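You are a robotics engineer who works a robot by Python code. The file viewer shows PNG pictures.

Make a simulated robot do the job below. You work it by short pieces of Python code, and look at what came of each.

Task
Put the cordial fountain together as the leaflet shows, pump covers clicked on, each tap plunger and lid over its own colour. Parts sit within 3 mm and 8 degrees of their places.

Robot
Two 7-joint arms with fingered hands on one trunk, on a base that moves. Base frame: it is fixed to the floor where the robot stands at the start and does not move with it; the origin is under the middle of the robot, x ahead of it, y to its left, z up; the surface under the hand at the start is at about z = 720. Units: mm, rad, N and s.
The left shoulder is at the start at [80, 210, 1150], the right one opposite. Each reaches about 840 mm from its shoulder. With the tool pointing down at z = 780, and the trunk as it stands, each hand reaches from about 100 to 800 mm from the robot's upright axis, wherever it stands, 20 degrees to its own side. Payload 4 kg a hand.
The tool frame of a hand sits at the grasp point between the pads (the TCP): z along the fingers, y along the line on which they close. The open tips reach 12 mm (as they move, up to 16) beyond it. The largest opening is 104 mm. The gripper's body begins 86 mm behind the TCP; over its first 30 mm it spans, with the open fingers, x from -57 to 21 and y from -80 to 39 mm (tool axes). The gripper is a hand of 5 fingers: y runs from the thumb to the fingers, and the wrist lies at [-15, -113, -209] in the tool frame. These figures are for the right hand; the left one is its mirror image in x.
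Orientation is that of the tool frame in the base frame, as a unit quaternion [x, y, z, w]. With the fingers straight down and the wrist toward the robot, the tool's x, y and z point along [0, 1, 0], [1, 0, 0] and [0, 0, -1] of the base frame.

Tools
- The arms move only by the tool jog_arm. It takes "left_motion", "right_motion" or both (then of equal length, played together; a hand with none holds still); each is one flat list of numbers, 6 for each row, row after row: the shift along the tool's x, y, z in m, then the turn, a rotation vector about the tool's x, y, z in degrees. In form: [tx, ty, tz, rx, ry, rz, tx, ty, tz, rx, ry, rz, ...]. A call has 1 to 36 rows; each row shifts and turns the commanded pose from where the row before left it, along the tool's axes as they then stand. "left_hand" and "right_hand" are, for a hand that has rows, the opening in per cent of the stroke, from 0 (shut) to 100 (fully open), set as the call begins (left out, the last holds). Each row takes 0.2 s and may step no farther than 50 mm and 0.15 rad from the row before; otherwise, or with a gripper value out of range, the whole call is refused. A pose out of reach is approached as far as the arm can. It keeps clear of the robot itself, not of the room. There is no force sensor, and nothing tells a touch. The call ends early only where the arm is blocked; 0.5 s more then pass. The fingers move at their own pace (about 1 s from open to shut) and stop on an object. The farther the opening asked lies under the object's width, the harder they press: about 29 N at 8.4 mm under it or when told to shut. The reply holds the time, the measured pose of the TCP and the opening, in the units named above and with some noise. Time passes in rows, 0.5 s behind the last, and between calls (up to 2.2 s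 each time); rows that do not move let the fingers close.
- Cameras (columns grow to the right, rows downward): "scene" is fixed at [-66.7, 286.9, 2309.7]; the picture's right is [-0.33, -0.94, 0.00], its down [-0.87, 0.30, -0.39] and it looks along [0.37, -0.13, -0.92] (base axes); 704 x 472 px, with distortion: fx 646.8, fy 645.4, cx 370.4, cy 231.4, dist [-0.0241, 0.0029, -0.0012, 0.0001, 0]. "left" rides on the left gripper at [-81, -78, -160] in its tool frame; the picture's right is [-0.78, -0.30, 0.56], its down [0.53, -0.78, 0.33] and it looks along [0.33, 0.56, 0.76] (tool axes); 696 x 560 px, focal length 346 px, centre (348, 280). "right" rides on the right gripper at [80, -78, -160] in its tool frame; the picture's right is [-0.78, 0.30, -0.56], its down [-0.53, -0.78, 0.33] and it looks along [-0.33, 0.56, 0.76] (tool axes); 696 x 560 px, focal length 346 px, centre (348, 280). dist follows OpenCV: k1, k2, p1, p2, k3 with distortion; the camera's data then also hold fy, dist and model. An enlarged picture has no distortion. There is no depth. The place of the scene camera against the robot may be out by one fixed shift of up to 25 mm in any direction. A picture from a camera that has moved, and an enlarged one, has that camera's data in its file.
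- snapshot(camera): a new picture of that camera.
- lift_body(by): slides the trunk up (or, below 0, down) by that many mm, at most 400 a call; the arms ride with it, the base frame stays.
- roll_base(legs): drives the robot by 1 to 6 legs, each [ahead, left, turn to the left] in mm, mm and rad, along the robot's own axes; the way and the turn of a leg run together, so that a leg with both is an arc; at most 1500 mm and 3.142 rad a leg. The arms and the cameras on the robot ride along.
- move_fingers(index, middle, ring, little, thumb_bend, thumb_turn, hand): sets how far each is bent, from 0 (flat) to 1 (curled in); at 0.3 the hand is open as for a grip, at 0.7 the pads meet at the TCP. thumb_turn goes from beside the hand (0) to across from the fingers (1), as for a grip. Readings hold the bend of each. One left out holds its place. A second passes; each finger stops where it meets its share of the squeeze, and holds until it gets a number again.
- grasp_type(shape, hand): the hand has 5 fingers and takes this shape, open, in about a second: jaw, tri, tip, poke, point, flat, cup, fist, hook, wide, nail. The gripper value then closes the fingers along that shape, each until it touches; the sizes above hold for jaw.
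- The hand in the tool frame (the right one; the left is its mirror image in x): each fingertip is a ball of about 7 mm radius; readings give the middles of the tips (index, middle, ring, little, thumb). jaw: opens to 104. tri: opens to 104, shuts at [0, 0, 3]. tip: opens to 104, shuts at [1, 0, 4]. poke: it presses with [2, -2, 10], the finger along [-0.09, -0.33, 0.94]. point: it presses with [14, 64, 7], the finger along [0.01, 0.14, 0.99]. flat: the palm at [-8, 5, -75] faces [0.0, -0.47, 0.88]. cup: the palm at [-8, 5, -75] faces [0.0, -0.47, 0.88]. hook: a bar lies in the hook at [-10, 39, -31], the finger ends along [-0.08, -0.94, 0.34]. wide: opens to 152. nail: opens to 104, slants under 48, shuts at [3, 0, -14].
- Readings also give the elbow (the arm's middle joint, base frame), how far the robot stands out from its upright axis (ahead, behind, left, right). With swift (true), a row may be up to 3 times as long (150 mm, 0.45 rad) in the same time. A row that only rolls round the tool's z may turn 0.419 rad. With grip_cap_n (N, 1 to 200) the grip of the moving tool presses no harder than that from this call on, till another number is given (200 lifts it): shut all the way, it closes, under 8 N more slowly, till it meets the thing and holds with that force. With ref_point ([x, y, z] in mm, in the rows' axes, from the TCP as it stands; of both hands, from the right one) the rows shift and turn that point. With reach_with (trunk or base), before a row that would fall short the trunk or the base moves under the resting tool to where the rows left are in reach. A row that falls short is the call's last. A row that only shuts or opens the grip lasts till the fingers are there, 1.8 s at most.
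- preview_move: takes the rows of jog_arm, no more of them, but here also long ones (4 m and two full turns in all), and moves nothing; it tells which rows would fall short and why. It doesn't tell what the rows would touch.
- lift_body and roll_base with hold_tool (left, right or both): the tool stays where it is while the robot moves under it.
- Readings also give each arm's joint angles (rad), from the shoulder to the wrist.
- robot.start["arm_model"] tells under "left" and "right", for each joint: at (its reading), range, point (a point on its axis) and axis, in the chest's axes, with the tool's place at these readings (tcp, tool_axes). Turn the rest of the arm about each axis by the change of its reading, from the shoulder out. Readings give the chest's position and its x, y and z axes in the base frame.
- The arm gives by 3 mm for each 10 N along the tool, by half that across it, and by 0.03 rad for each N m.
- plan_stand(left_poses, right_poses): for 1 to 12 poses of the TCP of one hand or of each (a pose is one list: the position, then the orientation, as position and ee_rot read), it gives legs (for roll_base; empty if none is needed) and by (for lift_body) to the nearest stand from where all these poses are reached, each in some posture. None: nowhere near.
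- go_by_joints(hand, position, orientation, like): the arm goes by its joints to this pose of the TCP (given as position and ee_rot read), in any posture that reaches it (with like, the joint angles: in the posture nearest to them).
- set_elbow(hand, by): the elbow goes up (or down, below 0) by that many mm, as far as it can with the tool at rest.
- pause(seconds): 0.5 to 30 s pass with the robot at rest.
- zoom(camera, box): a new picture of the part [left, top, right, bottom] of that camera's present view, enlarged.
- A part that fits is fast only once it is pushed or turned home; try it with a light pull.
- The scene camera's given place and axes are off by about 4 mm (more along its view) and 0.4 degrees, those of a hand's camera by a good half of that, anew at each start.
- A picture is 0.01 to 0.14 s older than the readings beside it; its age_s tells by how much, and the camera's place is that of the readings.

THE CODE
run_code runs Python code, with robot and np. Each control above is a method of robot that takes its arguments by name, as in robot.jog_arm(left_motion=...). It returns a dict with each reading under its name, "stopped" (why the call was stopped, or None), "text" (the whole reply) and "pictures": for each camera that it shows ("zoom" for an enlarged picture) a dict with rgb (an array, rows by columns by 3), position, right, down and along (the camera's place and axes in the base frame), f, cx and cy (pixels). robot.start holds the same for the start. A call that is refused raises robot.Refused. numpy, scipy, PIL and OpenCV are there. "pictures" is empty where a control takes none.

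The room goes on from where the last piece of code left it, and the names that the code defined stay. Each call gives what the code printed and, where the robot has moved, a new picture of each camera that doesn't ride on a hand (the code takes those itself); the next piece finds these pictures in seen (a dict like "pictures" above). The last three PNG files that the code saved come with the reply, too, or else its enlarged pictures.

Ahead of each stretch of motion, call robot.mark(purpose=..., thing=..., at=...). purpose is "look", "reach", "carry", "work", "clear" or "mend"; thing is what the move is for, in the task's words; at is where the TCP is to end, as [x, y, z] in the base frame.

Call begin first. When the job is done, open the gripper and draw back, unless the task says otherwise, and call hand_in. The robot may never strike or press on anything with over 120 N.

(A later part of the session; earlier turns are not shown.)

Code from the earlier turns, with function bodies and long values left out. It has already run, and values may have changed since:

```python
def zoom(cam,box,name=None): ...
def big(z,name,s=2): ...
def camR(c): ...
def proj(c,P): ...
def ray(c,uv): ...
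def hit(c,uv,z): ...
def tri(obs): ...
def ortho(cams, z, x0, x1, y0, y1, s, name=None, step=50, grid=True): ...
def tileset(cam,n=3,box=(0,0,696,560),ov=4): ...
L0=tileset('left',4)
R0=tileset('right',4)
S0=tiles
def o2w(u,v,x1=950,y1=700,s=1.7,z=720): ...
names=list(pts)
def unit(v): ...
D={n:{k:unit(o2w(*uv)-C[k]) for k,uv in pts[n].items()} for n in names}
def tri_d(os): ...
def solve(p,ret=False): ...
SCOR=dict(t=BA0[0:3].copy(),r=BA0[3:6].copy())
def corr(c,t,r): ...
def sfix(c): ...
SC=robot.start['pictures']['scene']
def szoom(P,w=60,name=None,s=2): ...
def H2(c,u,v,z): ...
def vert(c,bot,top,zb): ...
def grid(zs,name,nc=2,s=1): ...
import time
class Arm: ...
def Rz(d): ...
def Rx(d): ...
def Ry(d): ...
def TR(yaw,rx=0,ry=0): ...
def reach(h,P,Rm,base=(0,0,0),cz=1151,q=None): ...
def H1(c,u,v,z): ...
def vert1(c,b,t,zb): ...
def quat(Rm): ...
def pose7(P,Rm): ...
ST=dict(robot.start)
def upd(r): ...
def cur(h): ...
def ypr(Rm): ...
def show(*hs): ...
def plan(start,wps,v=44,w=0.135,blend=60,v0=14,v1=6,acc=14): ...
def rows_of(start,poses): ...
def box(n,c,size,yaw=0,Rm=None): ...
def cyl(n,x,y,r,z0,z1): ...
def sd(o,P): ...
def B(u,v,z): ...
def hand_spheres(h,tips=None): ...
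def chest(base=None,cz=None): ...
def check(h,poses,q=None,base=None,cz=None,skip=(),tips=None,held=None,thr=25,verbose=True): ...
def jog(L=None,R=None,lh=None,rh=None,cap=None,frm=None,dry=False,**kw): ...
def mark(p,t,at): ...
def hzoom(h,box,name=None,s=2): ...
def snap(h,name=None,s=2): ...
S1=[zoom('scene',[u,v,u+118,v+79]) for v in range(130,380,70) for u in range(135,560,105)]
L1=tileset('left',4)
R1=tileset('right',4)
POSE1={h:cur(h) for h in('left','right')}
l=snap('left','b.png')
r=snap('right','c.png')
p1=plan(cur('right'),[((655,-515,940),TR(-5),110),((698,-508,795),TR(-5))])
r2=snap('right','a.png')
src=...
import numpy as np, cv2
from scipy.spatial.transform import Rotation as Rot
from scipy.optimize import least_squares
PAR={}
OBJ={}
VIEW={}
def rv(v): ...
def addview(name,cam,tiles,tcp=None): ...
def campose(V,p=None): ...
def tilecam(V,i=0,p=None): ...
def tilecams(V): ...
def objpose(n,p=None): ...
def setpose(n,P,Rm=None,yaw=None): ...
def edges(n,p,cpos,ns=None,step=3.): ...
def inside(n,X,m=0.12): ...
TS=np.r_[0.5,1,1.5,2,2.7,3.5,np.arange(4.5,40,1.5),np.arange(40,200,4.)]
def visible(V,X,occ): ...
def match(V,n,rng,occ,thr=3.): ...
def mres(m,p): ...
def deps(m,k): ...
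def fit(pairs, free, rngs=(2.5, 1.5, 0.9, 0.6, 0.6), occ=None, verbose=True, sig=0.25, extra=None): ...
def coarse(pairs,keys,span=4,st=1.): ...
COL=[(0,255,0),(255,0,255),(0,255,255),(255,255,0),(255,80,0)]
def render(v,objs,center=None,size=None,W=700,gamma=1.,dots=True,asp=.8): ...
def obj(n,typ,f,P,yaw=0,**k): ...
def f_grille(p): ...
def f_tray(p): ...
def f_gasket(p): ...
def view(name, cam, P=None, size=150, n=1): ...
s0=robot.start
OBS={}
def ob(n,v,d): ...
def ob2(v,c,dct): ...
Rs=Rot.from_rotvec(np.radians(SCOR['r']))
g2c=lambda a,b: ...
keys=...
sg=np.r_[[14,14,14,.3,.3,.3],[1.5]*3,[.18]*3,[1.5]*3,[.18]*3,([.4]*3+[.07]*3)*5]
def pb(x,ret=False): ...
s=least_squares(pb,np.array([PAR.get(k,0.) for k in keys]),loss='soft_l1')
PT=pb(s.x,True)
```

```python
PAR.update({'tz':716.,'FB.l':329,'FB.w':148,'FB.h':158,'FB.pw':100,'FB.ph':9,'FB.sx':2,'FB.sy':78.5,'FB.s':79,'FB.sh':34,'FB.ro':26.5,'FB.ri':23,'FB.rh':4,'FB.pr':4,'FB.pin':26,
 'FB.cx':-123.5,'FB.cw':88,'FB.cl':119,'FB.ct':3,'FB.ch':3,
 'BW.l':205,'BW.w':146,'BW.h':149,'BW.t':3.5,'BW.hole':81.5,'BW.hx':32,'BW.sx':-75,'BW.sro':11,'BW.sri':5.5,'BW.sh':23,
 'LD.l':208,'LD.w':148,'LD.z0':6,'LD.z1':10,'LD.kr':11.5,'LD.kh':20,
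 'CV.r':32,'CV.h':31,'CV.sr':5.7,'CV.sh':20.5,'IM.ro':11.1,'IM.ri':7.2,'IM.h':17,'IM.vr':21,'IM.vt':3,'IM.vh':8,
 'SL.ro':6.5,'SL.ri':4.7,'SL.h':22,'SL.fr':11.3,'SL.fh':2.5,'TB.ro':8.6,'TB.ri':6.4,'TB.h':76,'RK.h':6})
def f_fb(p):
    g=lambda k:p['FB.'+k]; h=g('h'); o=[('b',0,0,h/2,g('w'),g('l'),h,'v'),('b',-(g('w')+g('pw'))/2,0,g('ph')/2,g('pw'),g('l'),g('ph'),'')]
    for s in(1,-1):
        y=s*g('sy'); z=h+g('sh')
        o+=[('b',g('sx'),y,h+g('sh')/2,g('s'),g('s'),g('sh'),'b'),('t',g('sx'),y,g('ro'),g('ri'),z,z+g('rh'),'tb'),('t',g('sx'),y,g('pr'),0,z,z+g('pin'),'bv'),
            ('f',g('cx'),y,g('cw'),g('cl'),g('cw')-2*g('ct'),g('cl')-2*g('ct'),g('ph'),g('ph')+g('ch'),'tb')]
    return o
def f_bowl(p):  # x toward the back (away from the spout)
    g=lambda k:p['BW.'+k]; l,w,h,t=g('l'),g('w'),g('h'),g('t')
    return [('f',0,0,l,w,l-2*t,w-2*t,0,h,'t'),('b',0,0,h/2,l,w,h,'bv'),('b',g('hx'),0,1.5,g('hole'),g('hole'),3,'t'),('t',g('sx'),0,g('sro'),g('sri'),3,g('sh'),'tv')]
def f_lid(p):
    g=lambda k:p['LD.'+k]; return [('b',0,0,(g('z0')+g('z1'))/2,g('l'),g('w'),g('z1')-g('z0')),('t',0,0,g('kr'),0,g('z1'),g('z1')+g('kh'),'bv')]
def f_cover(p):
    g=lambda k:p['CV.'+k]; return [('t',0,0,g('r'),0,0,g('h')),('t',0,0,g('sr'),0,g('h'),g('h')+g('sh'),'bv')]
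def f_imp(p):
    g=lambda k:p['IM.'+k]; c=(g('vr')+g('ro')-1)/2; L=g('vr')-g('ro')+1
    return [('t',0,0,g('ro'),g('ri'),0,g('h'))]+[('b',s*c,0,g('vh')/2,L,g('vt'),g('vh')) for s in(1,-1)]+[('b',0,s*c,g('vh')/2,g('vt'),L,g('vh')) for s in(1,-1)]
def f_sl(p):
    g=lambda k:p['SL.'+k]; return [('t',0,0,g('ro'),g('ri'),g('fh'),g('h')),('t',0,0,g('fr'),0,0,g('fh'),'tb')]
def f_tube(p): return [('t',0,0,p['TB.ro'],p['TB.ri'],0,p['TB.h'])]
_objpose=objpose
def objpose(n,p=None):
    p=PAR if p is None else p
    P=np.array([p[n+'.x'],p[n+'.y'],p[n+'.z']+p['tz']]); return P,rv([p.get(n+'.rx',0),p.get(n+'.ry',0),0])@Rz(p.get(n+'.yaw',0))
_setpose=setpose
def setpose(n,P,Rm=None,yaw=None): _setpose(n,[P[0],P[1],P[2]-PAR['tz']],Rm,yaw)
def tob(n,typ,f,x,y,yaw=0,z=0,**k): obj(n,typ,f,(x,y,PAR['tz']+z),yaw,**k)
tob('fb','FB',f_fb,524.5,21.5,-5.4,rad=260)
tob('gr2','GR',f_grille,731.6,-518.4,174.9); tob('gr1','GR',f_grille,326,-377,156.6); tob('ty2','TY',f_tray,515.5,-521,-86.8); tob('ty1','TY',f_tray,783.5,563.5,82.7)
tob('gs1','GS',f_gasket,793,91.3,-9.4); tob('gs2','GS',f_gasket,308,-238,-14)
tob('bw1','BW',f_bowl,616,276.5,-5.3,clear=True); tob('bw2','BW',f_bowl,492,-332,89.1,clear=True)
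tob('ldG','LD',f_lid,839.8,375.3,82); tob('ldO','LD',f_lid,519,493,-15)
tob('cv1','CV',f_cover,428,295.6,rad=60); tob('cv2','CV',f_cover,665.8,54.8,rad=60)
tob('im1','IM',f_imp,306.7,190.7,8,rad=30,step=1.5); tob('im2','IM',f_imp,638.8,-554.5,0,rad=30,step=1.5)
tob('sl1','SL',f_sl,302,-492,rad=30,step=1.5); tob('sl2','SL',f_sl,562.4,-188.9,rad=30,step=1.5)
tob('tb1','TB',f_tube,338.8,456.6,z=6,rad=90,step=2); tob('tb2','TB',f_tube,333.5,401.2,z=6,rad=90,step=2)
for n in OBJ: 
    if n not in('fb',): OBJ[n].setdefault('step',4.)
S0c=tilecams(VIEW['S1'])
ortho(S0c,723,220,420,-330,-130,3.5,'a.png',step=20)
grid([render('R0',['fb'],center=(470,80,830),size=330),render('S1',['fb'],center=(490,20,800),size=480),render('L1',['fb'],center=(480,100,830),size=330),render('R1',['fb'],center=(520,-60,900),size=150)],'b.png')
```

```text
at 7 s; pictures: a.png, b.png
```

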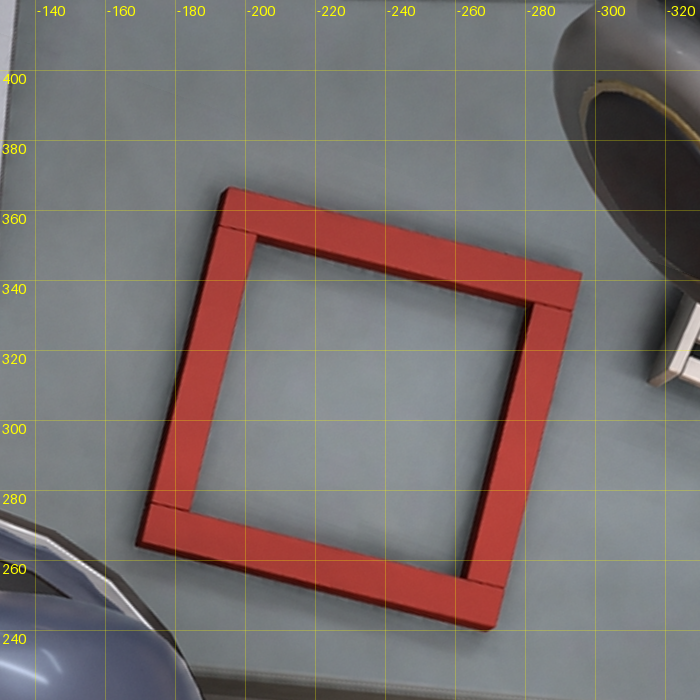

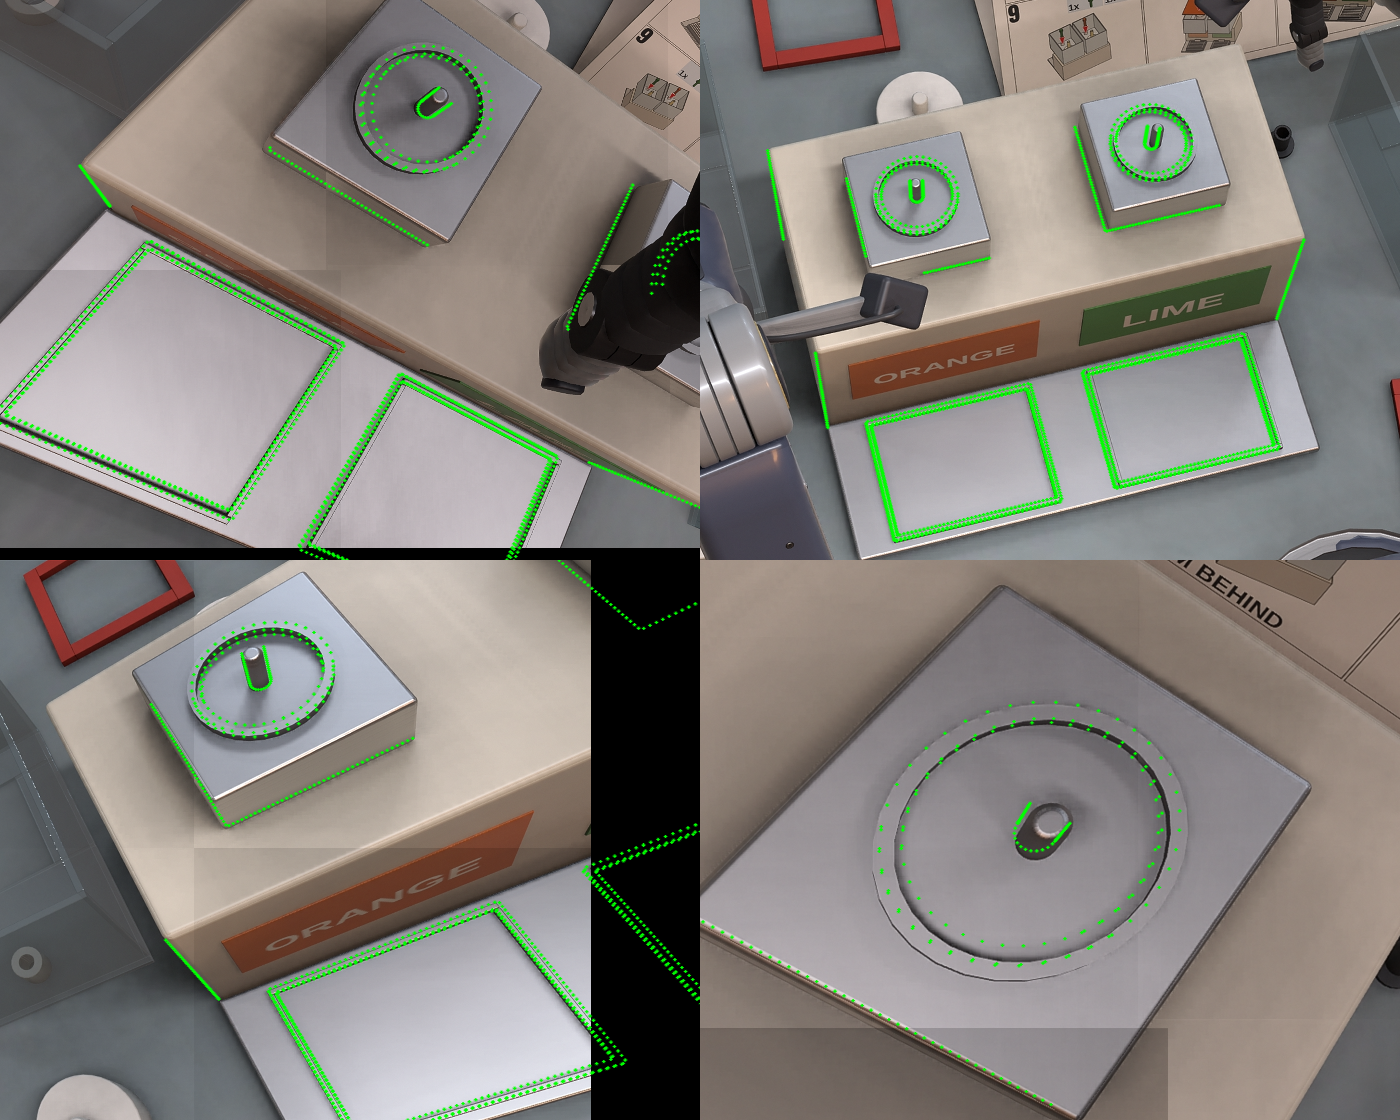

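```python
t0=time.time()
PAR['gs2.x'],PAR['gs2.y'],PAR['gs2.yaw']=303.5,-233.5,-13.5
PAR['FB.sh']=32; PAR['FB.rh']=3.5; PAR['FB.sx']=1.5
sv={'gr2':'S0','gr1':'S0','ty2':'S0','ty1':'S1','gs1':'S1','gs2':'S1','ldG':'S1','ldO':'S1','cv1':'S0','im1':'S1','im2':'S0','sl1':'S0','tb1':'S1','tb2':'S1','bw1':'S0','bw2':'S0'}
for n,v in sv.items():
    d=coarse([(v,n)],[n+'.x',n+'.y'],span=5); 
    fr={n+'.x':5,n+'.y':5}
    if OBJ[n]['type'] in('GR','TY','GS','LD','IM','BW'): fr[n+'.yaw']=5
    print(n,d,end=' '); fit([(v,n)],fr,rngs=(2,1.2,.8))
print(time.time()-t0)
```

```text
gr2 (np.float64(2.0), np.float64(-3.0)) S0/gr2:349/475 0.42
gr2.x=734.19(+0.59±0.05)  gr2.y=-521.26(+0.14±0.09)  gr2.yaw=175.21(+0.31±0.09)
gr1 (np.float64(-1.0), np.float64(-2.0)) S0/gr1:402/474 0.40
gr1.x=325.27(+0.27±0.05)  gr1.y=-378.89(+0.11±0.06)  gr1.yaw=156.49(-0.11±0.08)
ty2 (np.float64(2.0), np.float64(-4.0)) S0/ty2:176/283 0.48
ty2.x=517.80(+0.30±0.08)  ty2.y=-524.98(+0.02±0.07)  ty2.yaw=-86.74(+0.06±0.11)
ty1 (np.float64(-1.0), np.float64(1.0)) S1/ty1:189/283 0.42
ty1.x=783.07(+0.57±0.09)  ty1.y=564.27(-0.23±0.05)  ty1.yaw=82.69(-0.01±0.09)
gs1 (np.float64(-1.0), np.float64(0.0)) S1/gs1:289/293 0.42
gs1.x=792.50(+0.50±0.07)  gs1.y=91.15(-0.15±0.06)  gs1.yaw=-9.20(+0.20±0.09)
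gs2 (np.float64(0.0), np.float64(0.0)) S1/gs2:259/274 0.38
gs2.x=303.49(-0.01±0.06)  gs2.y=-233.01(+0.49±0.05)  gs2.yaw=-13.71(-0.21±0.09)
ldG (np.float64(0.0), np.float64(0.0)) S1/ldG:202/257 0.33
ldG.x=840.63(+0.83±0.07)  ldG.y=375.06(-0.24±0.06)  ldG.yaw=81.99(-0.01±0.05)
ldO (np.float64(0.0), np.float64(1.0)) S1/ldO:183/257 0.37
ldO.x=519.67(+0.67±0.07)  ldO.y=493.47(-0.53±0.07)  ldO.yaw=-15.14(-0.14±0.06)
cv1 (np.float64(0.0), np.float64(0.0)) S0/cv1:91/98 0.28
cv1.x=427.78(-0.22±0.10)  cv1.y=295.66(+0.06±0.09)
im1 (np.float64(0.0), np.float64(0.0)) S1/im1:190/191 0.26
im1.x=306.93(+0.23±0.06)  im1.y=190.43(-0.27±0.06)  im1.yaw=8.19(+0.19±0.22)
im2 (np.float64(1.0), np.float64(-1.0)) S0/im2:218/223 0.32
im2.x=640.12(+0.32±0.07)  im2.y=-555.70(-0.20±0.07)  im2.yaw=-2.28(-2.28±0.24)
sl1 (np.float64(-1.0), np.float64(-2.0)) S0/sl1:146/146 0.31
sl1.x=301.66(+0.66±0.07)  sl1.y=-494.48(-0.48±0.09)
tb1 (np.float64(0.0), np.float64(0.0)) S1/tb1:134/142 0.28
tb1.x=338.86(+0.06±0.10)  tb1.y=456.18(-0.42±0.07)
tb2 (np.float64(0.0), np.float64(0.0)) S1/tb2:140/142 0.26
tb2.x=333.72(+0.22±0.10)  tb2.y=401.27(+0.07±0.06)
bw1 (np.float64(0.0), np.float64(0.0)) S0/bw1:591/738 0.31
bw1.x=615.72(-0.28±0.05)  bw1.y=276.23(-0.27±0.03)  bw1.yaw=-5.38(-0.08±0.03)
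bw2 (np.float64(2.0), np.float64(-2.0)) S0/bw2:576/738 0.33
bw2.x=493.50(-0.50±0.04)  bw2.y=-333.75(+0.25±0.04)  bw2.yaw=89.14(+0.04±0.03)
6.525446891784668
at 7 s; pictures: none, as the robot has not moved
```

```python
t0=time.time()
PAIRS=[('S0',n) for n in('gr2','gr1','ty2','ty1','gs1','ldG','cv1','im1','im2','sl1','tb1','tb2','bw1','bw2')]+[('S1',n) for n in('fb','gs1','gs2','ldO','ldG','ty1','im1')]+\
 [('L0',n) for n in('ldO','ldG','cv1','tb1','tb2','gs1','bw1','ty1')]+[('L1',n) for n in('fb','gs1','cv1','im1','tb1','tb2','bw1','ldO')]+\
 [('R0',n) for n in('fb','gs1','ldG','bw1')]+[('R1',n) for n in('fb','gs1','cv2','im2','ty2','bw2','sl2')]+[('Ra',n) for n in('gr2','im2')]
def camfree(views):
    fr={f'scene.{i}':s for i,s in enumerate([14,14,14,.3,.3,.3])}
    for c in('left','right'): fr.update({f'{c}.{i}':s for i,s in enumerate([1.5]*3+[.18]*3)})
    for v in views: fr.update({f'{v}.{i}':s for i,s in enumerate([.5]*3+[.1]*3)})
    return fr
def objfree(ns):
    fr={}
    for n in ns:
        fr.update({n+'.x':5,n+'.y':5})
        if OBJ[n]['type'] in('GR','TY','GS','LD','IM','BW','FB'): fr[n+'.yaw']=3
    return fr
CF=camfree(['L0','L1','R0','R1','Ra'])
def camprior(p,CF=CF): return np.array([p.get(k,0)/s for k,s in CF.items()])*0.7
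fr={k:50 for k in CF}; fr.update(objfree(OBJ)); fr['tz']=5
fr.update({k:1. for k in PAR if k.split('.')[0] in('FB',)})
M=fit(PAIRS,fr,rngs=(4,3,2.5,2),extra=camprior,verbose=False)
fr.update({k:.7 for k in PAR if k.split('.')[0] in('FB','GR','TY','GS','BW','LD','CV','IM','SL','TB')})
M=fit(PAIRS,fr,rngs=(2,1.5,1.2,1,.8,.6),extra=camprior)
print(time.time()-t0)
grid([render('Ra',['gr2']),render('R0',['fb'],center=(470,80,830),size=300),render('L1',['fb'],center=(480,100,830),size=300),render('R1',['fb'],center=(520,-60,900),size=120)],'a.png')
```

```text
S0/gr2:362/474 0.15  S0/gr1:463/484 0.15  S0/ty2:260/286 0.13  S0/ty1:284/286 0.15  S0/gs1:291/293 0.15  S0/ldG:324/331 0.15  S0/cv1:83/98 0.17  S0/im1:180/183 0.17  S0/im2:204/215 0.14  S0/sl1:137/145 0.21  S0/tb1:134/142 0.16  S0/tb2:132/142 0.16  S0/bw1:585/738 0.19  S0/bw2:572/738 0.20  S1/fb:1419/1616 0.27  S1/gs1:293/293 0.14  S1/gs2:272/274 0.07  S1/ldO:325/331 0.17  S1/ldG:323/331 0.15  S1/ty1:283/286 0.13  S1/im1:179/183 0.16  L0/ldO:330/330 0.17  L0/ldG:330/331 0.18  L0/cv1:93/95 0.17  L0/tb1:65/65 0.17  L0/tb2:75/75 0.16  L0/gs1:256/273 0.15  L0/bw1:607/738 0.19  L0/ty1:210/223 0.14  L1/fb:702/772 0.27  L1/gs1:265/267 0.17  L1/cv1:84/95 0.16  L1/im1:166/183 0.34  L1/tb1:131/139 0.16  L1/tb2:114/142 0.14  L1/bw1:568/715 0.17  L1/ldO:96/150 0.11  R0/fb:986/1151 0.28  R0/gs1:265/267 0.15  R0/ldG:322/330 0.10  R0/bw1:410/520 0.15  R1/fb:155/274 0.26  R1/gs1:271/273 0.06  R1/cv2:60/66 0.16  R1/ty2:98/121 0.06  R1/bw2:290/350 0.21  R1/sl2:110/130 0.23  Ra/gr2:364/379 0.11  Ra/im2:211/212 0.10
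scene.0=15.80(-4.92±1.15)  scene.1=-6.87(-1.23±1.23)  scene.2=-0.33(-2.85±1.92)  scene.3=-0.47(+0.02±0.01)  scene.4=-0.17(-0.20±0.02)  scene.5=-0.32(+0.03±0.08)  left.0=-1.30(+0.39±1.29)  left.1=-0.13(+0.14±1.10)  left.2=-1.78(-1.10±1.46)  left.3=0.09(+0.05±0.10)  left.4=0.06(-0.06±0.10)  left.5=0.17(-0.04±0.11)  right.0=-0.41(-0.39±1.20)  right.1=0.91(+0.75±1.08)  right.2=4.45(-2.10±1.48)  right.3=-0.05(+0.16±0.10)  right.4=0.09(+0.09±0.09)  right.5=-0.05(-0.01±0.10)  L0.0=-0.31(-0.34±0.53)  L0.1=-0.63(-0.70±0.56)  L0.2=-0.43(-0.36±0.55)  L0.3=0.02(+0.05±0.09)  L0.4=0.04(-0.06±0.10)  L0.5=-0.03(+0.02±0.10)  L1.0=0.26(+0.26±0.52)  L1.1=0.71(+0.68±0.55)  L1.2=0.78(+0.55±0.55)  L1.3=-0.01(-0.05±0.09)  L1.4=-0.04(+0.03±0.10)  L1.5=-0.03(-0.02±0.10)  R0.0=-0.28(-0.29±0.55)  R0.1=0.03(+0.09±0.50)  R0.2=0.06(-0.49±0.45)  R0.3=-0.04(-0.09±0.09)  R0.4=0.00(-0.06±0.08)  R0.5=-0.01(-0.04±0.08)  R1.0=0.85(+1.48±0.48)  R1.1=-0.67(-0.24±0.47)  R1.2=-0.52(-0.23±0.45)  R1.3=-0.02(+0.01±0.09)  R1.4=-0.00(+0.11±0.09)  R1.5=-0.01(-0.14±0.08)  Ra.0=-0.29(-2.98±0.61)  Ra.1=0.51(+0.17±0.58)  Ra.2=0.16(+0.57±0.49)  Ra.3=0.03(+0.07±0.11)  Ra.4=-0.00(-0.79±0.10)  Ra.5=0.02(+0.35±0.09)  gr2.x=731.44(-0.37±1.21)  gr2.y=-518.14(+1.60±1.11)  gr2.yaw=174.90(+0.13±0.10)  gr1.x=324.90(+0.06±1.09)  gr1.y=-375.98(+1.61±1.01)  gr1.yaw=156.47(+0.01±0.10)  ty2.x=516.05(+0.13±1.19)  ty2.y=-521.97(+1.18±1.05)  ty2.yaw=-86.79(+0.12±0.10)  ty1.x=780.86(-0.31±1.22)  ty1.y=560.39(-0.35±1.12)  ty1.yaw=82.70(-0.04±0.09)  gs1.x=790.88(+0.23±0.99)  gs1.y=90.73(-0.14±1.03)  gs1.yaw=-9.30(+0.01±0.08)  fb.x=522.75(-0.56±0.98)  fb.y=22.17(+0.13±0.94)  fb.yaw=-5.32(+0.05±0.08)  gs2.x=303.99(+0.46±1.01)  gs2.y=-231.77(+0.28±0.98)  gs2.yaw=-13.83(-0.01±0.10)  bw1.x=615.36(-0.61±1.01)  bw1.y=275.41(-0.37±0.98)  bw1.yaw=-5.43(+0.04±0.08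)  bw2.x=492.90(-0.24±1.05)  bw2.y=-331.79(+0.73±0.98)  bw2.yaw=89.08(+0.01±0.08)  ldG.x=837.26(-1.01±1.11)  ldG.y=373.23(-0.39±1.10)  ldG.yaw=81.93(+0.10±0.08)  ldO.x=519.49(-0.59±1.13)  ldO.y=491.99(-0.85±1.02)  ldO.yaw=-15.22(+0.06±0.08)  cv1.x=428.53(-0.12±1.01)  cv1.y=294.95(-0.52±0.96)  cv2.x=664.94(+0.51±0.98)  cv2.y=54.82(-0.10±0.98)  im1.x=307.83(-0.13±0.98)  im1.y=190.44(-0.35±0.97)  im1.yaw=8.10(-0.11±0.16)  im2.x=638.43(-0.03±1.23)  im2.y=-553.41(+1.13±1.08)  im2.yaw=-2.45(+0.09±0.17)  sl1.x=301.50(+0.46±1.18)  sl1.y=-491.96(+1.04±1.06)  sl2.x=564.21(+0.08±0.99)  sl2.y=-190.56(-0.80±0.97)  tb1.x=339.68(-0.31±1.11)  tb1.y=454.98(-1.00±1.02)  tb2.x=334.53(-0.34±1.07)  tb2.y=400.32(-0.84±1.00)  tz=718.38(+1.75±1.69)  FB.l=326.84(-0.90±0.31)  FB.w=146.73(-0.01±0.57)  FB.h=156.63(+0.30±0.26)  FB.pw=100.00(+0.00±0.70)  FB.ph=11.74(+1.24±0.21)  FB.sx=0.72(-0.45±0.30)  FB.sy=79.40(-0.27±0.07)  FB.s=74.85(-0.50±0.16)  FB.sh=37.77(-0.10±0.26)  FB.ro=26.17(+0.42±0.05)  FB.ri=24.50(-0.15±0.05)  FB.rh=-0.03(-0.24±0.18)  FB.pr=3.51(-0.28±0.07)  FB.pin=26.01(+0.00±0.70)  FB.cx=-122.90(+0.57±0.29)  FB.cw=85.49(-0.12±0.09)  FB.cl=117.08(+0.17±0.11)  FB.ct=1.82(+0.32±0.03)  FB.ch=0.04(-0.07±0.12)  GR.l=101.41(+0.41±0.15)  GR.w=71.65(+0.65±0.10)  GR.h=17.35(+1.35±0.25)  GR.rail=3.54(-0.46±0.08)  GR.sw=5.79(-0.41±0.04)  GR.tl=39.04(+0.04±0.29)  GR.tw=5.40(-0.10±0.15)  GR.th=14.88(-0.42±0.30)  GR.to=32.64(+1.14±0.12)  TY.l=109.47(+0.47±0.12)  TY.w=79.50(+0.90±0.09)  TY.h=21.15(-0.15±0.11)  TY.t=2.67(-0.33±0.04)  TY.f=3.62(+0.62±0.14)  GS.o=103.82(+0.62±0.10)  GS.i=81.22(-0.78±0.08)  GS.h=7.12(-0.38±0.06)  BW.l=204.37(-0.63±0.18)  BW.w=145.45(-0.55±0.13)  BW.h=148.57(-0.43±0.15)  BW.t=3.74(+0.24±0.03)  BW.hole=82.16(+0.66±0.11)  BW.hx=32.78(+0.78±0.08)  BW.sx=-75.34(-0.34±0.08)  BW.sro=10.85(-0.15±0.04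)  BW.sri=5.45(-0.05±0.05)  BW.sh=24.32(+1.32±0.12)  LD.l=207.89(-0.11±0.18)  LD.w=149.17(+1.17±0.14)  LD.z0=10.62(+4.62±0.13)  LD.z1=10.65(+0.65±0.13)  LD.kr=11.71(+0.21±0.06)  LD.kh=20.00(+0.00±0.70)  CV.r=31.69(-0.31±0.05)  CV.h=30.30(-0.70±0.28)  CV.sr=5.89(+0.19±0.06)  CV.sh=20.50(+0.00±0.70)  IM.ro=10.84(-0.26±0.04)  IM.ri=6.98(-0.22±0.04)  IM.h=17.69(+0.69±0.15)  IM.vr=20.81(-0.19±0.07)  IM.vt=2.82(-0.18±0.06)  IM.vh=7.56(-0.44±0.16)  SL.ro=6.31(-0.19±0.06)  SL.ri=4.41(-0.29±0.08)  SL.h=21.73(-0.27±0.33)  SL.fr=11.00(-0.30±0.08)  SL.fh=2.33(-0.17±0.41)  TB.ro=8.90(+0.30±0.03)  TB.ri=6.40(-0.00±0.04)  TB.h=77.22(+1.22±0.20)
65.9844605922699
at 7 s; pictures: a.png
```

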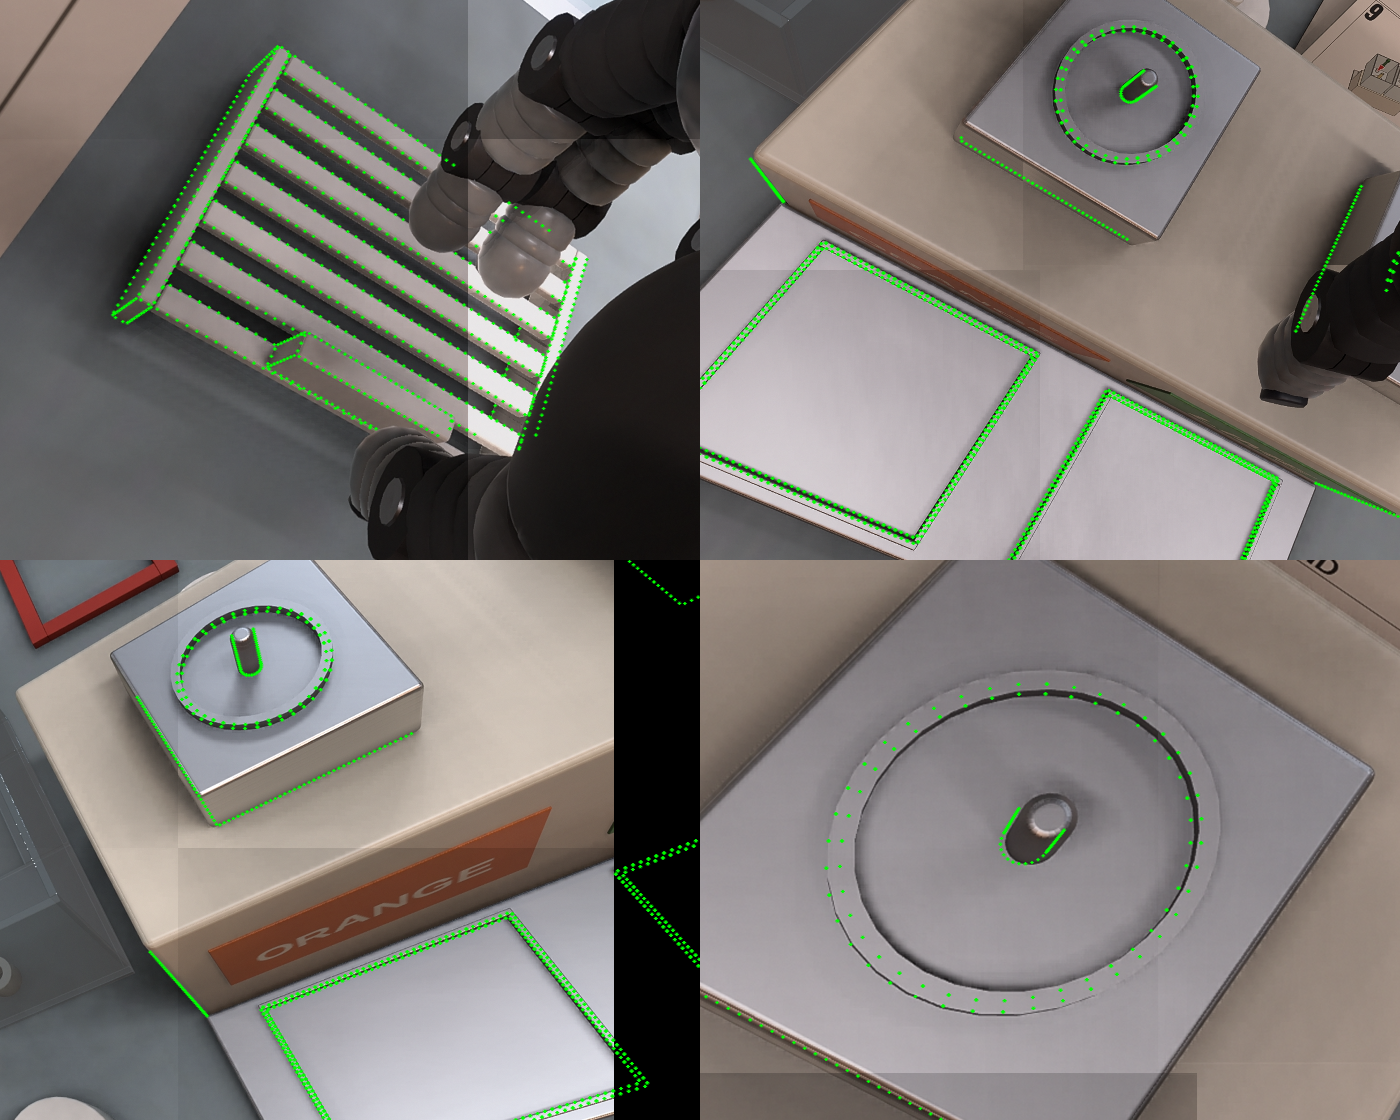

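```python
def tipview(v,i,size=36,W=460):
    V=VIEW[v]; h=V['cam']; P,Rm=V['hands'][h]; X=P+Rm@np.array(V['tips'][h][i])
    z=render(v,['fb'],center=X,size=size,W=W,gamma=.6,dots=False,asp=1.)
    d=unit(X-z['position']); a=unit(np.cross(d,[0,0,1])); b=np.cross(d,a)
    C=np.array([X+7*(np.cos(t)*a+np.sin(t)*b) for t in np.linspace(0,6.28,48)]+[X])
    for u in proj(z,C): cv2.circle(z['rgb'],(int(u[0]),int(u[1])),1,(0,255,0),-1)
    return z
grid([tipview('Ra',0),tipview('Ra',1),tipview('Ra',4),tipview('R0',0),tipview('R0',4),tipview('R0',1),tipview('L0',0),tipview('L0',4),tipview('L0',1)],'a.png',nc=3)
```

```text
at 7 s; pictures: a.png
```

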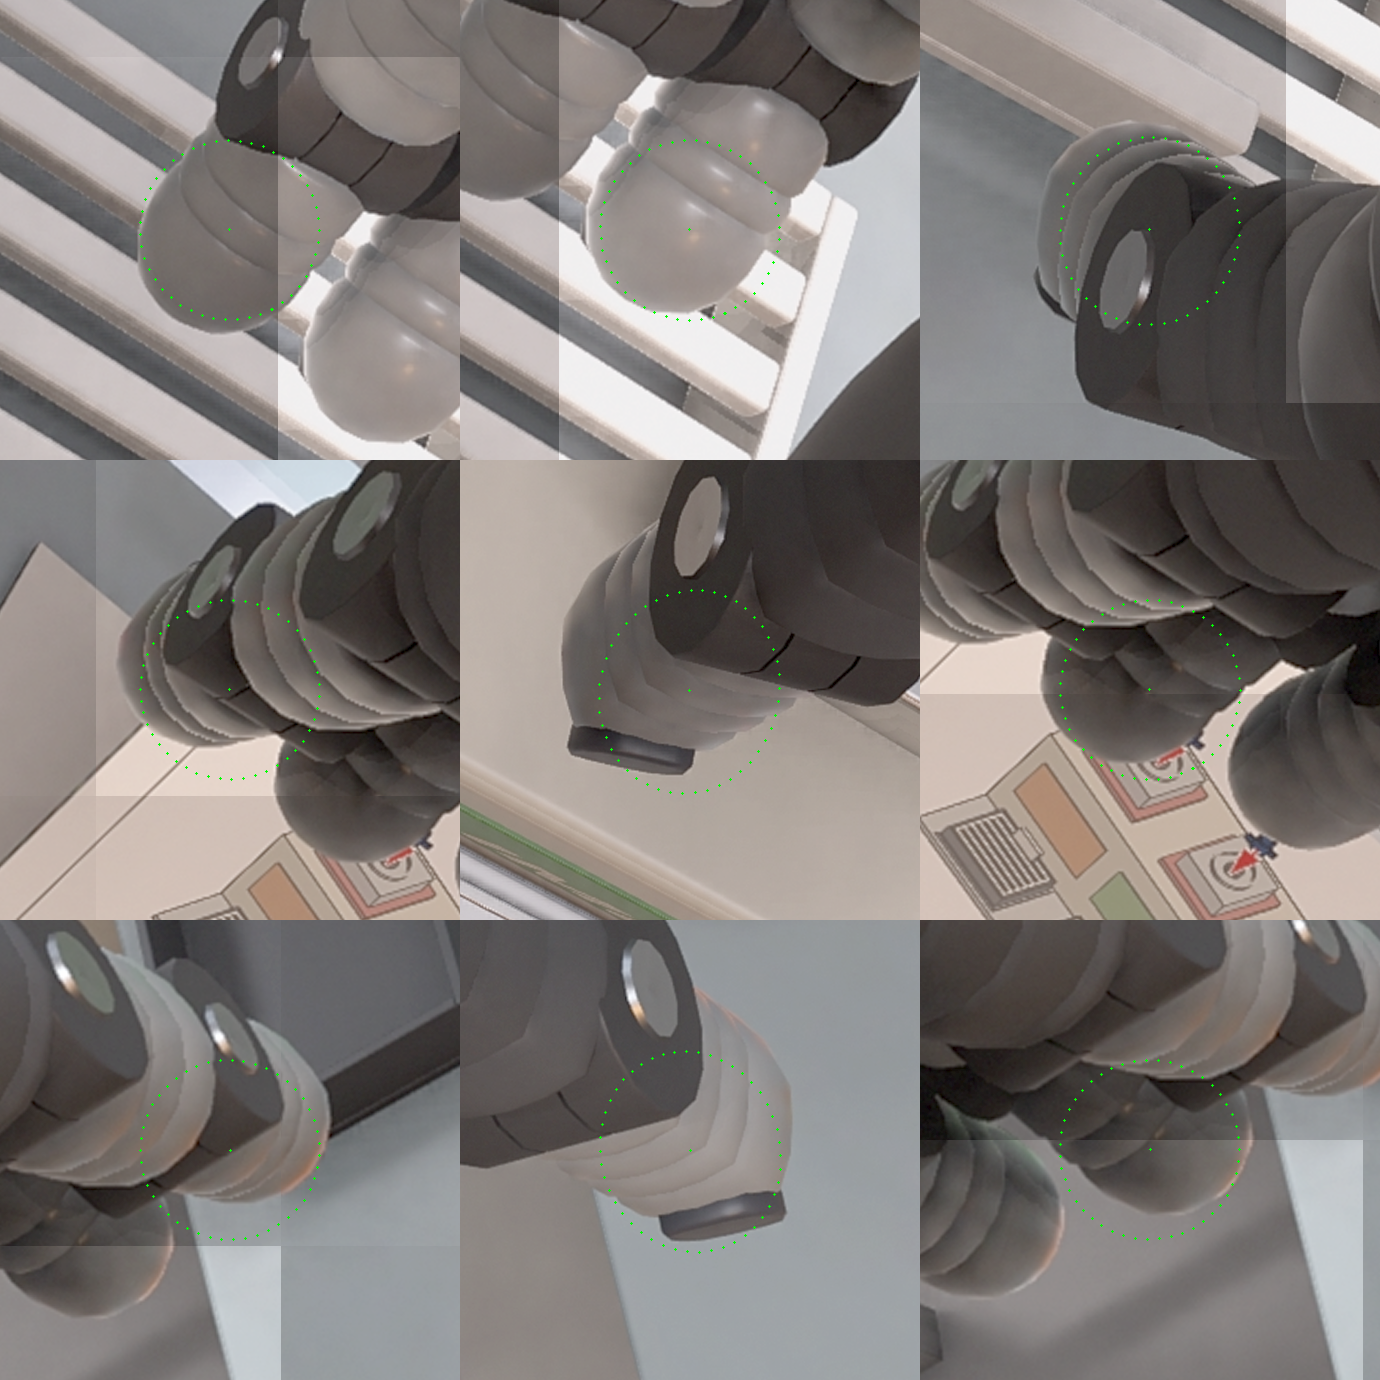

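```python
def O(n,loc): P,Rm=objpose(n); return P+Rm@np.array(loc,float)
HELD={}
def attach(h,n): P,Rm=cur(h); Po,Ro=objpose(n); HELD[h]=(n,Rm.T@(Po-P),Rm.T@Ro)
def sync(h): n,t,r=HELD[h]; P,Rm=cur(h); setpose(n,P+Rm@t,Rm@r)
def hand_for(h,Po,Ro): n,t,r=HELD[h]; Rm=Ro@r.T; return np.array(Po)-Rm@t,Rm
def grip(h,val=0,cap=None,n=1):
    a={h+'_motion':[0.]*6*n,h+'_hand':float(val)}
    if cap: a['grip_cap_n']=float(cap)
    upd(robot.jog_arm(**a)); print(h,'open',ST[h+'_opening'],'tips',ST[h+'_fingertips'],'at',cur(h)[0])
def free6(n,s=(2,2,2,3,3,3)): return dict(zip([n+'.'+k for k in('x','y','z','rx','ry','yaw')],s))
tab=O('gr2',(PAR['GR.to'],0,0)); tab[2]=PAR['tz']+30.8; print(tab)
mark('reach','drip grille',tab)
Rg=TR(PAR['gr2.yaw']-180)
jog(R=plan(cur('right'),[(tab+[0,0,22],Rg,12),(tab,Rg)],v=20,v1=4))
grip('right',0)
view('Rb','right',O('gr2',(0,0,17)),150,2)
fit([('Rb','gr2')],free6('gr2'),rngs=(3,2,1.2,.8,.6))
grid([render('Rb',['gr2'],W=900)],'a.png',nc=1)
```

```text
[ 698.93 -515.24  749.18]
right at [ 698.9 -516.9  749.9] err [-0.03 -1.66  0.72] rot err [ 0.24 -0.09 -0.33] open 33.9
right open 0.5 tips [[6.2, 5.7, 4.9], [-8.8, 5.2, 2.8], [-24.6, -7.1, -59.5], [-35.8, -7.0, -66.8], [0.5, -9.4, 2.4]] at [ 698.8 -516.6  749.9]
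Rb/gr2:164/321 0.29
gr2.x=732.41(+0.97±0.49)  gr2.y=-519.45(-1.31±0.30)  gr2.z=-0.48(-0.48±0.65)  gr2.rx=-0.02(-0.02±0.33)  gr2.ry=-0.04(-0.04±0.40)  gr2.yaw=173.46(-1.45±0.18)
at 10 s; pictures: scene, a.png
```

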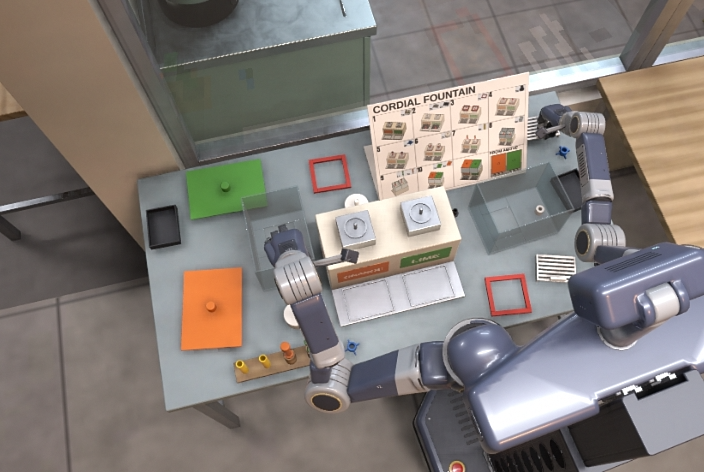

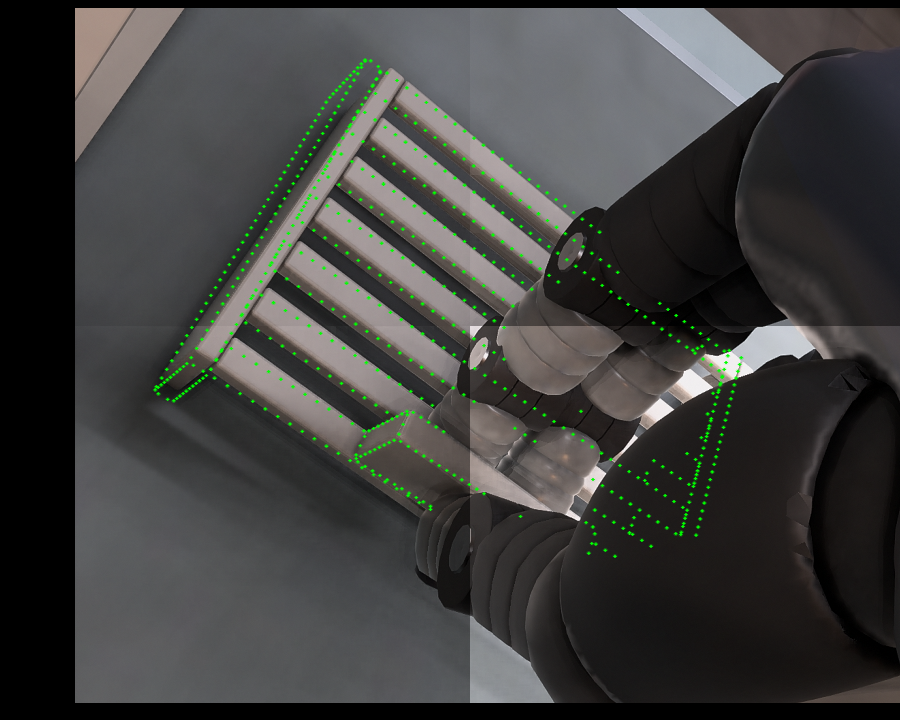

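```python
def drawhand(v,name=None):
    V=VIEW[v]; h=V['cam']; P,Rm=V['hands'][h]; z=render(v,['fb'],center=P,size=190,W=800,gamma=.6,dots=False)
    S=np.delete(hand_spheres(h,V['tips'][h]),[3,4,5,6],0)
    for c,r in zip(S[:,:3]@Rm.T+P,S[:,3]):
        d=unit(c-z['position']); a=unit(np.cross(d,[0,0,1])); b=np.cross(d,a)
        C=np.array([c+r*(np.cos(t)*a+np.sin(t)*b) for t in np.linspace(0,6.28,48)])
        if ((C-z['position'])@z['along']).min()>10: cv2.polylines(z['rgb'],[proj(z,C).astype(np.int32)],True,(0,255,0),1)
    return z
def hand_spheres(h,tips=None):
    m=1 if h=='right' else -1
    tp=np.array(ST[h+'_fingertips'] if tips is None else tips,float)*[m,1,1]
    S=[(-15,-113,-209,44),(-15,-85,-172,37),(-15,-62,-140,36),(80,-78,-160,20),(86,-86,-172,18),(55,-84,-165,10),(30,-84,-168,10),(2,-40,-88,21)]
    for x in(-38,-18,2): S+=[(x,-35,-118,21),(x,-10,-104,21),(x,15,-88,21)]
    for i,x in enumerate((8,-11,-28,-45)):
        k=np.array([x,30,-72.]); t=tp[i]; d=t-k; L=np.linalg.norm(d); nrm=np.array([0,d[2],-d[1]])/L; bul=max(2,np.sqrt(max(84**2-L**2,0))*.42)
        for s,r in((.15,12),(.3,11),(.45,10.5),(.6,10),(.75,9),(.88,8.5),(1,7.5)): S.append((*(k+d*s+nrm*bul*4*s*(1-s)),r))
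    k=np.array([2,-42,-78.]); t=tp[4]; d=t-k; L=np.linalg.norm(d); nrm=np.array([0,-d[2],d[1]])/L; bul=max(2,(60+t[1])*.17)
    for s,r in((.15,19),(.3,17),(.45,13.5),(.6,11),(.75,9.5),(.88,9),(1,8)): S.append((*(k+d*s+nrm*bul*4*s*(1-s)),r))
    S=np.array(S,float); S[:,0]*=m; return S
setpose('gr2',(731.44,-518.14,PAR['tz']),yaw=174.9)
print(coarse([('Rb','gr2')],['gr2.x','gr2.y','gr2.yaw'],span=7,st=1.))
fit([('Rb','gr2')],free6('gr2'),rngs=(2,1.5,1.2,.8,.6))
grid([render('Rb',['gr2'],W=800),drawhand('Rb')],'a.png',nc=2)
```

```text
(np.float64(-1.0), np.float64(-3.0), np.float64(-5.0))
Rb/gr2:218/267 0.09
gr2.x=730.51(+0.07±0.65)  gr2.y=-521.30(-0.16±0.23)  gr2.z=-0.31(-0.31±0.86)  gr2.rx=0.36(+0.36±0.30)  gr2.ry=0.61(+0.61±0.41)  gr2.yaw=169.52(-0.38±0.16)
at 10 s; pictures: a.png
```

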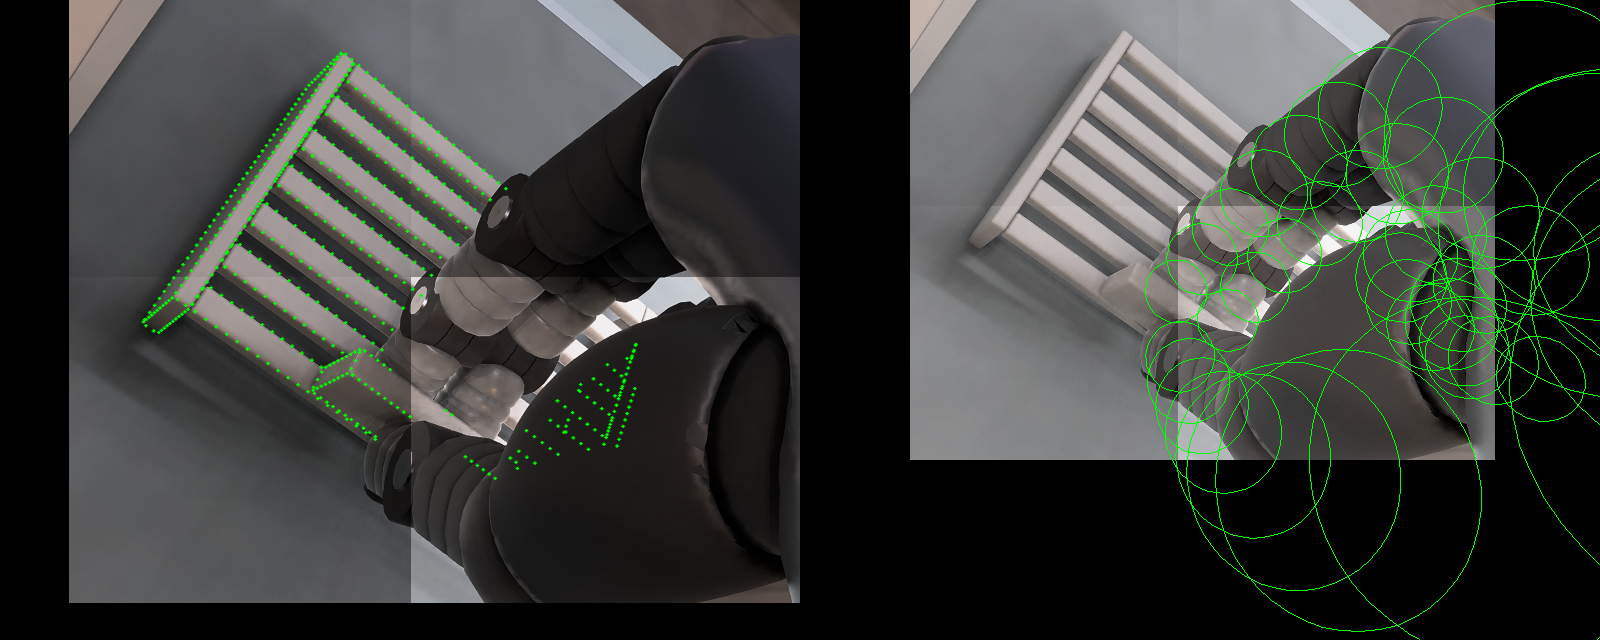

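```python
def hand_spheres(h,tips=None):
    m=1 if h=='right' else -1
    tp=np.array(ST[h+'_fingertips'] if tips is None else tips,float)*[m,1,1]
    S=[(-15,-113,-209,44),(-15,-85,-172,37),(-15,-62,-140,36),(80,-78,-160,20),(86,-86,-172,18),(55,-84,-165,10),(30,-84,-168,10),(0,-28,-88,21)]
    for x in(-38,-18,2): S+=[(x,-35,-118,21),(x,-10,-104,21),(x,15,-88,21)]
    for i,x in enumerate((8,-11,-28,-45)):
        k=np.array([x,30,-72.]); t=tp[i]; d=t-k; L=np.linalg.norm(d); nrm=np.array([0,d[2],-d[1]])/L; bul=max(2,np.sqrt(max(84**2-L**2,0))*.42)
        for s,r in((.15,12),(.3,11),(.45,10.5),(.6,10),(.75,9),(.88,8.5),(1,7.5)): S.append((*(k+d*s+nrm*bul*4*s*(1-s)),r))
    k=np.array([2,-22,-84.]); t=tp[4]; d=t-k; L=np.linalg.norm(d); nrm=np.array([0,-d[2],d[1]])/L; bul=max(3,(60+t[1])*.25)
    for s,r in((.15,21),(.3,20),(.45,15),(.6,11.5),(.75,10),(.88,9),(1,8)): S.append((*(k+d*s+nrm*bul*4*s*(1-s)),r))
    S=np.array(S,float); S[:,0]*=m; return S
def heldpts(h,r=1.):
    n,t,Rr=HELD[h]; P,Rm=objpose(n); X=edges(n,PAR,P+[0,300,500.],step=8)[0]; L=(X-P)@Rm
    return np.c_[L@Rr.T+t,np.full(len(L),r)]
TZ=PAR['tz']
box('table',(572,12,TZ-20),(645,1230,40),-5.2); box('bowl2',(492.9,-331.8,TZ+74.3),(145.5,204.4,148.6),-0.9); box('bowl1',(615.4,275.4,TZ+74.3),(204.4,145.5,148.6),-5.4)
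cyl('imp2',638.4,-553.4,21,TZ,TZ+18); cyl('sl1',301.5,-492,11,TZ,TZ+22); cyl('sl2',564.2,-190.6,11,TZ,TZ+22); box('leaflet',(708,-225,851),(6,420,302),Rm=Rz(-5.3)@Ry(29.5))
attach('right','gr2')
Ph,Rh=hand_for('right',O('ty2',(0,0,PAR['TY.h']+6)),Rz(PAR['ty2.yaw'])); print(Ph,ypr(Rh))
P0,R0_=cur('right')
p=plan(cur('right'),[(P0+[0,0,50],R0_,30),(Ph+[0,0,28],Rh,25),(Ph,Rh)],v=36,v0=8,v1=5); check('right',p,held=heldpts('right'))
mark('carry','drip grille',Ph-[0,0,24])
jog(R=p); sync('right'); show('right')
view('Rc','right',O('gr2',(0,0,5)),170,2); view('Sc','scene',O('gr2',(0,0,5)),130,1)
grid([render('Rc',['gr2','ty2'],W=800,gamma=.7),render('Sc',['gr2','ty2'],W=800,gamma=.7)],'a.png')
```

```text
[ 518.88 -554.27  776.99] [98.26 -0.78  0.03]
right 18 rows; ik err 0.1 q_end [ 0.74  0.9  -0.52  0.8   1.01 -1.92 -1.96] elbow [ 269. -566.  950.] near {'held/table': (6.0, 0, 76), 'held/leaflet': (20.2, 7, 37), 'held/bowl2': (22.5, 10, 36)}
right at [ 518.8 -554.3  776.3] err [-0.08 -0.03 -0.69] rot err [0.23 0.28 0.  ] open 0.0
right [ 518.8 -554.3  776.3] ypr [98.26 -1.05  0.27] open 0.0 tri elbow [281.2, -550.3, 944.3] q [0.67, 0.883, -0.346, 0.784, 0.857, -1.969, -2.002]
t 14.3 base [31.5, -195.7, 0.0] chest z 1151.3
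at 14 s; pictures: scene, a.png
```

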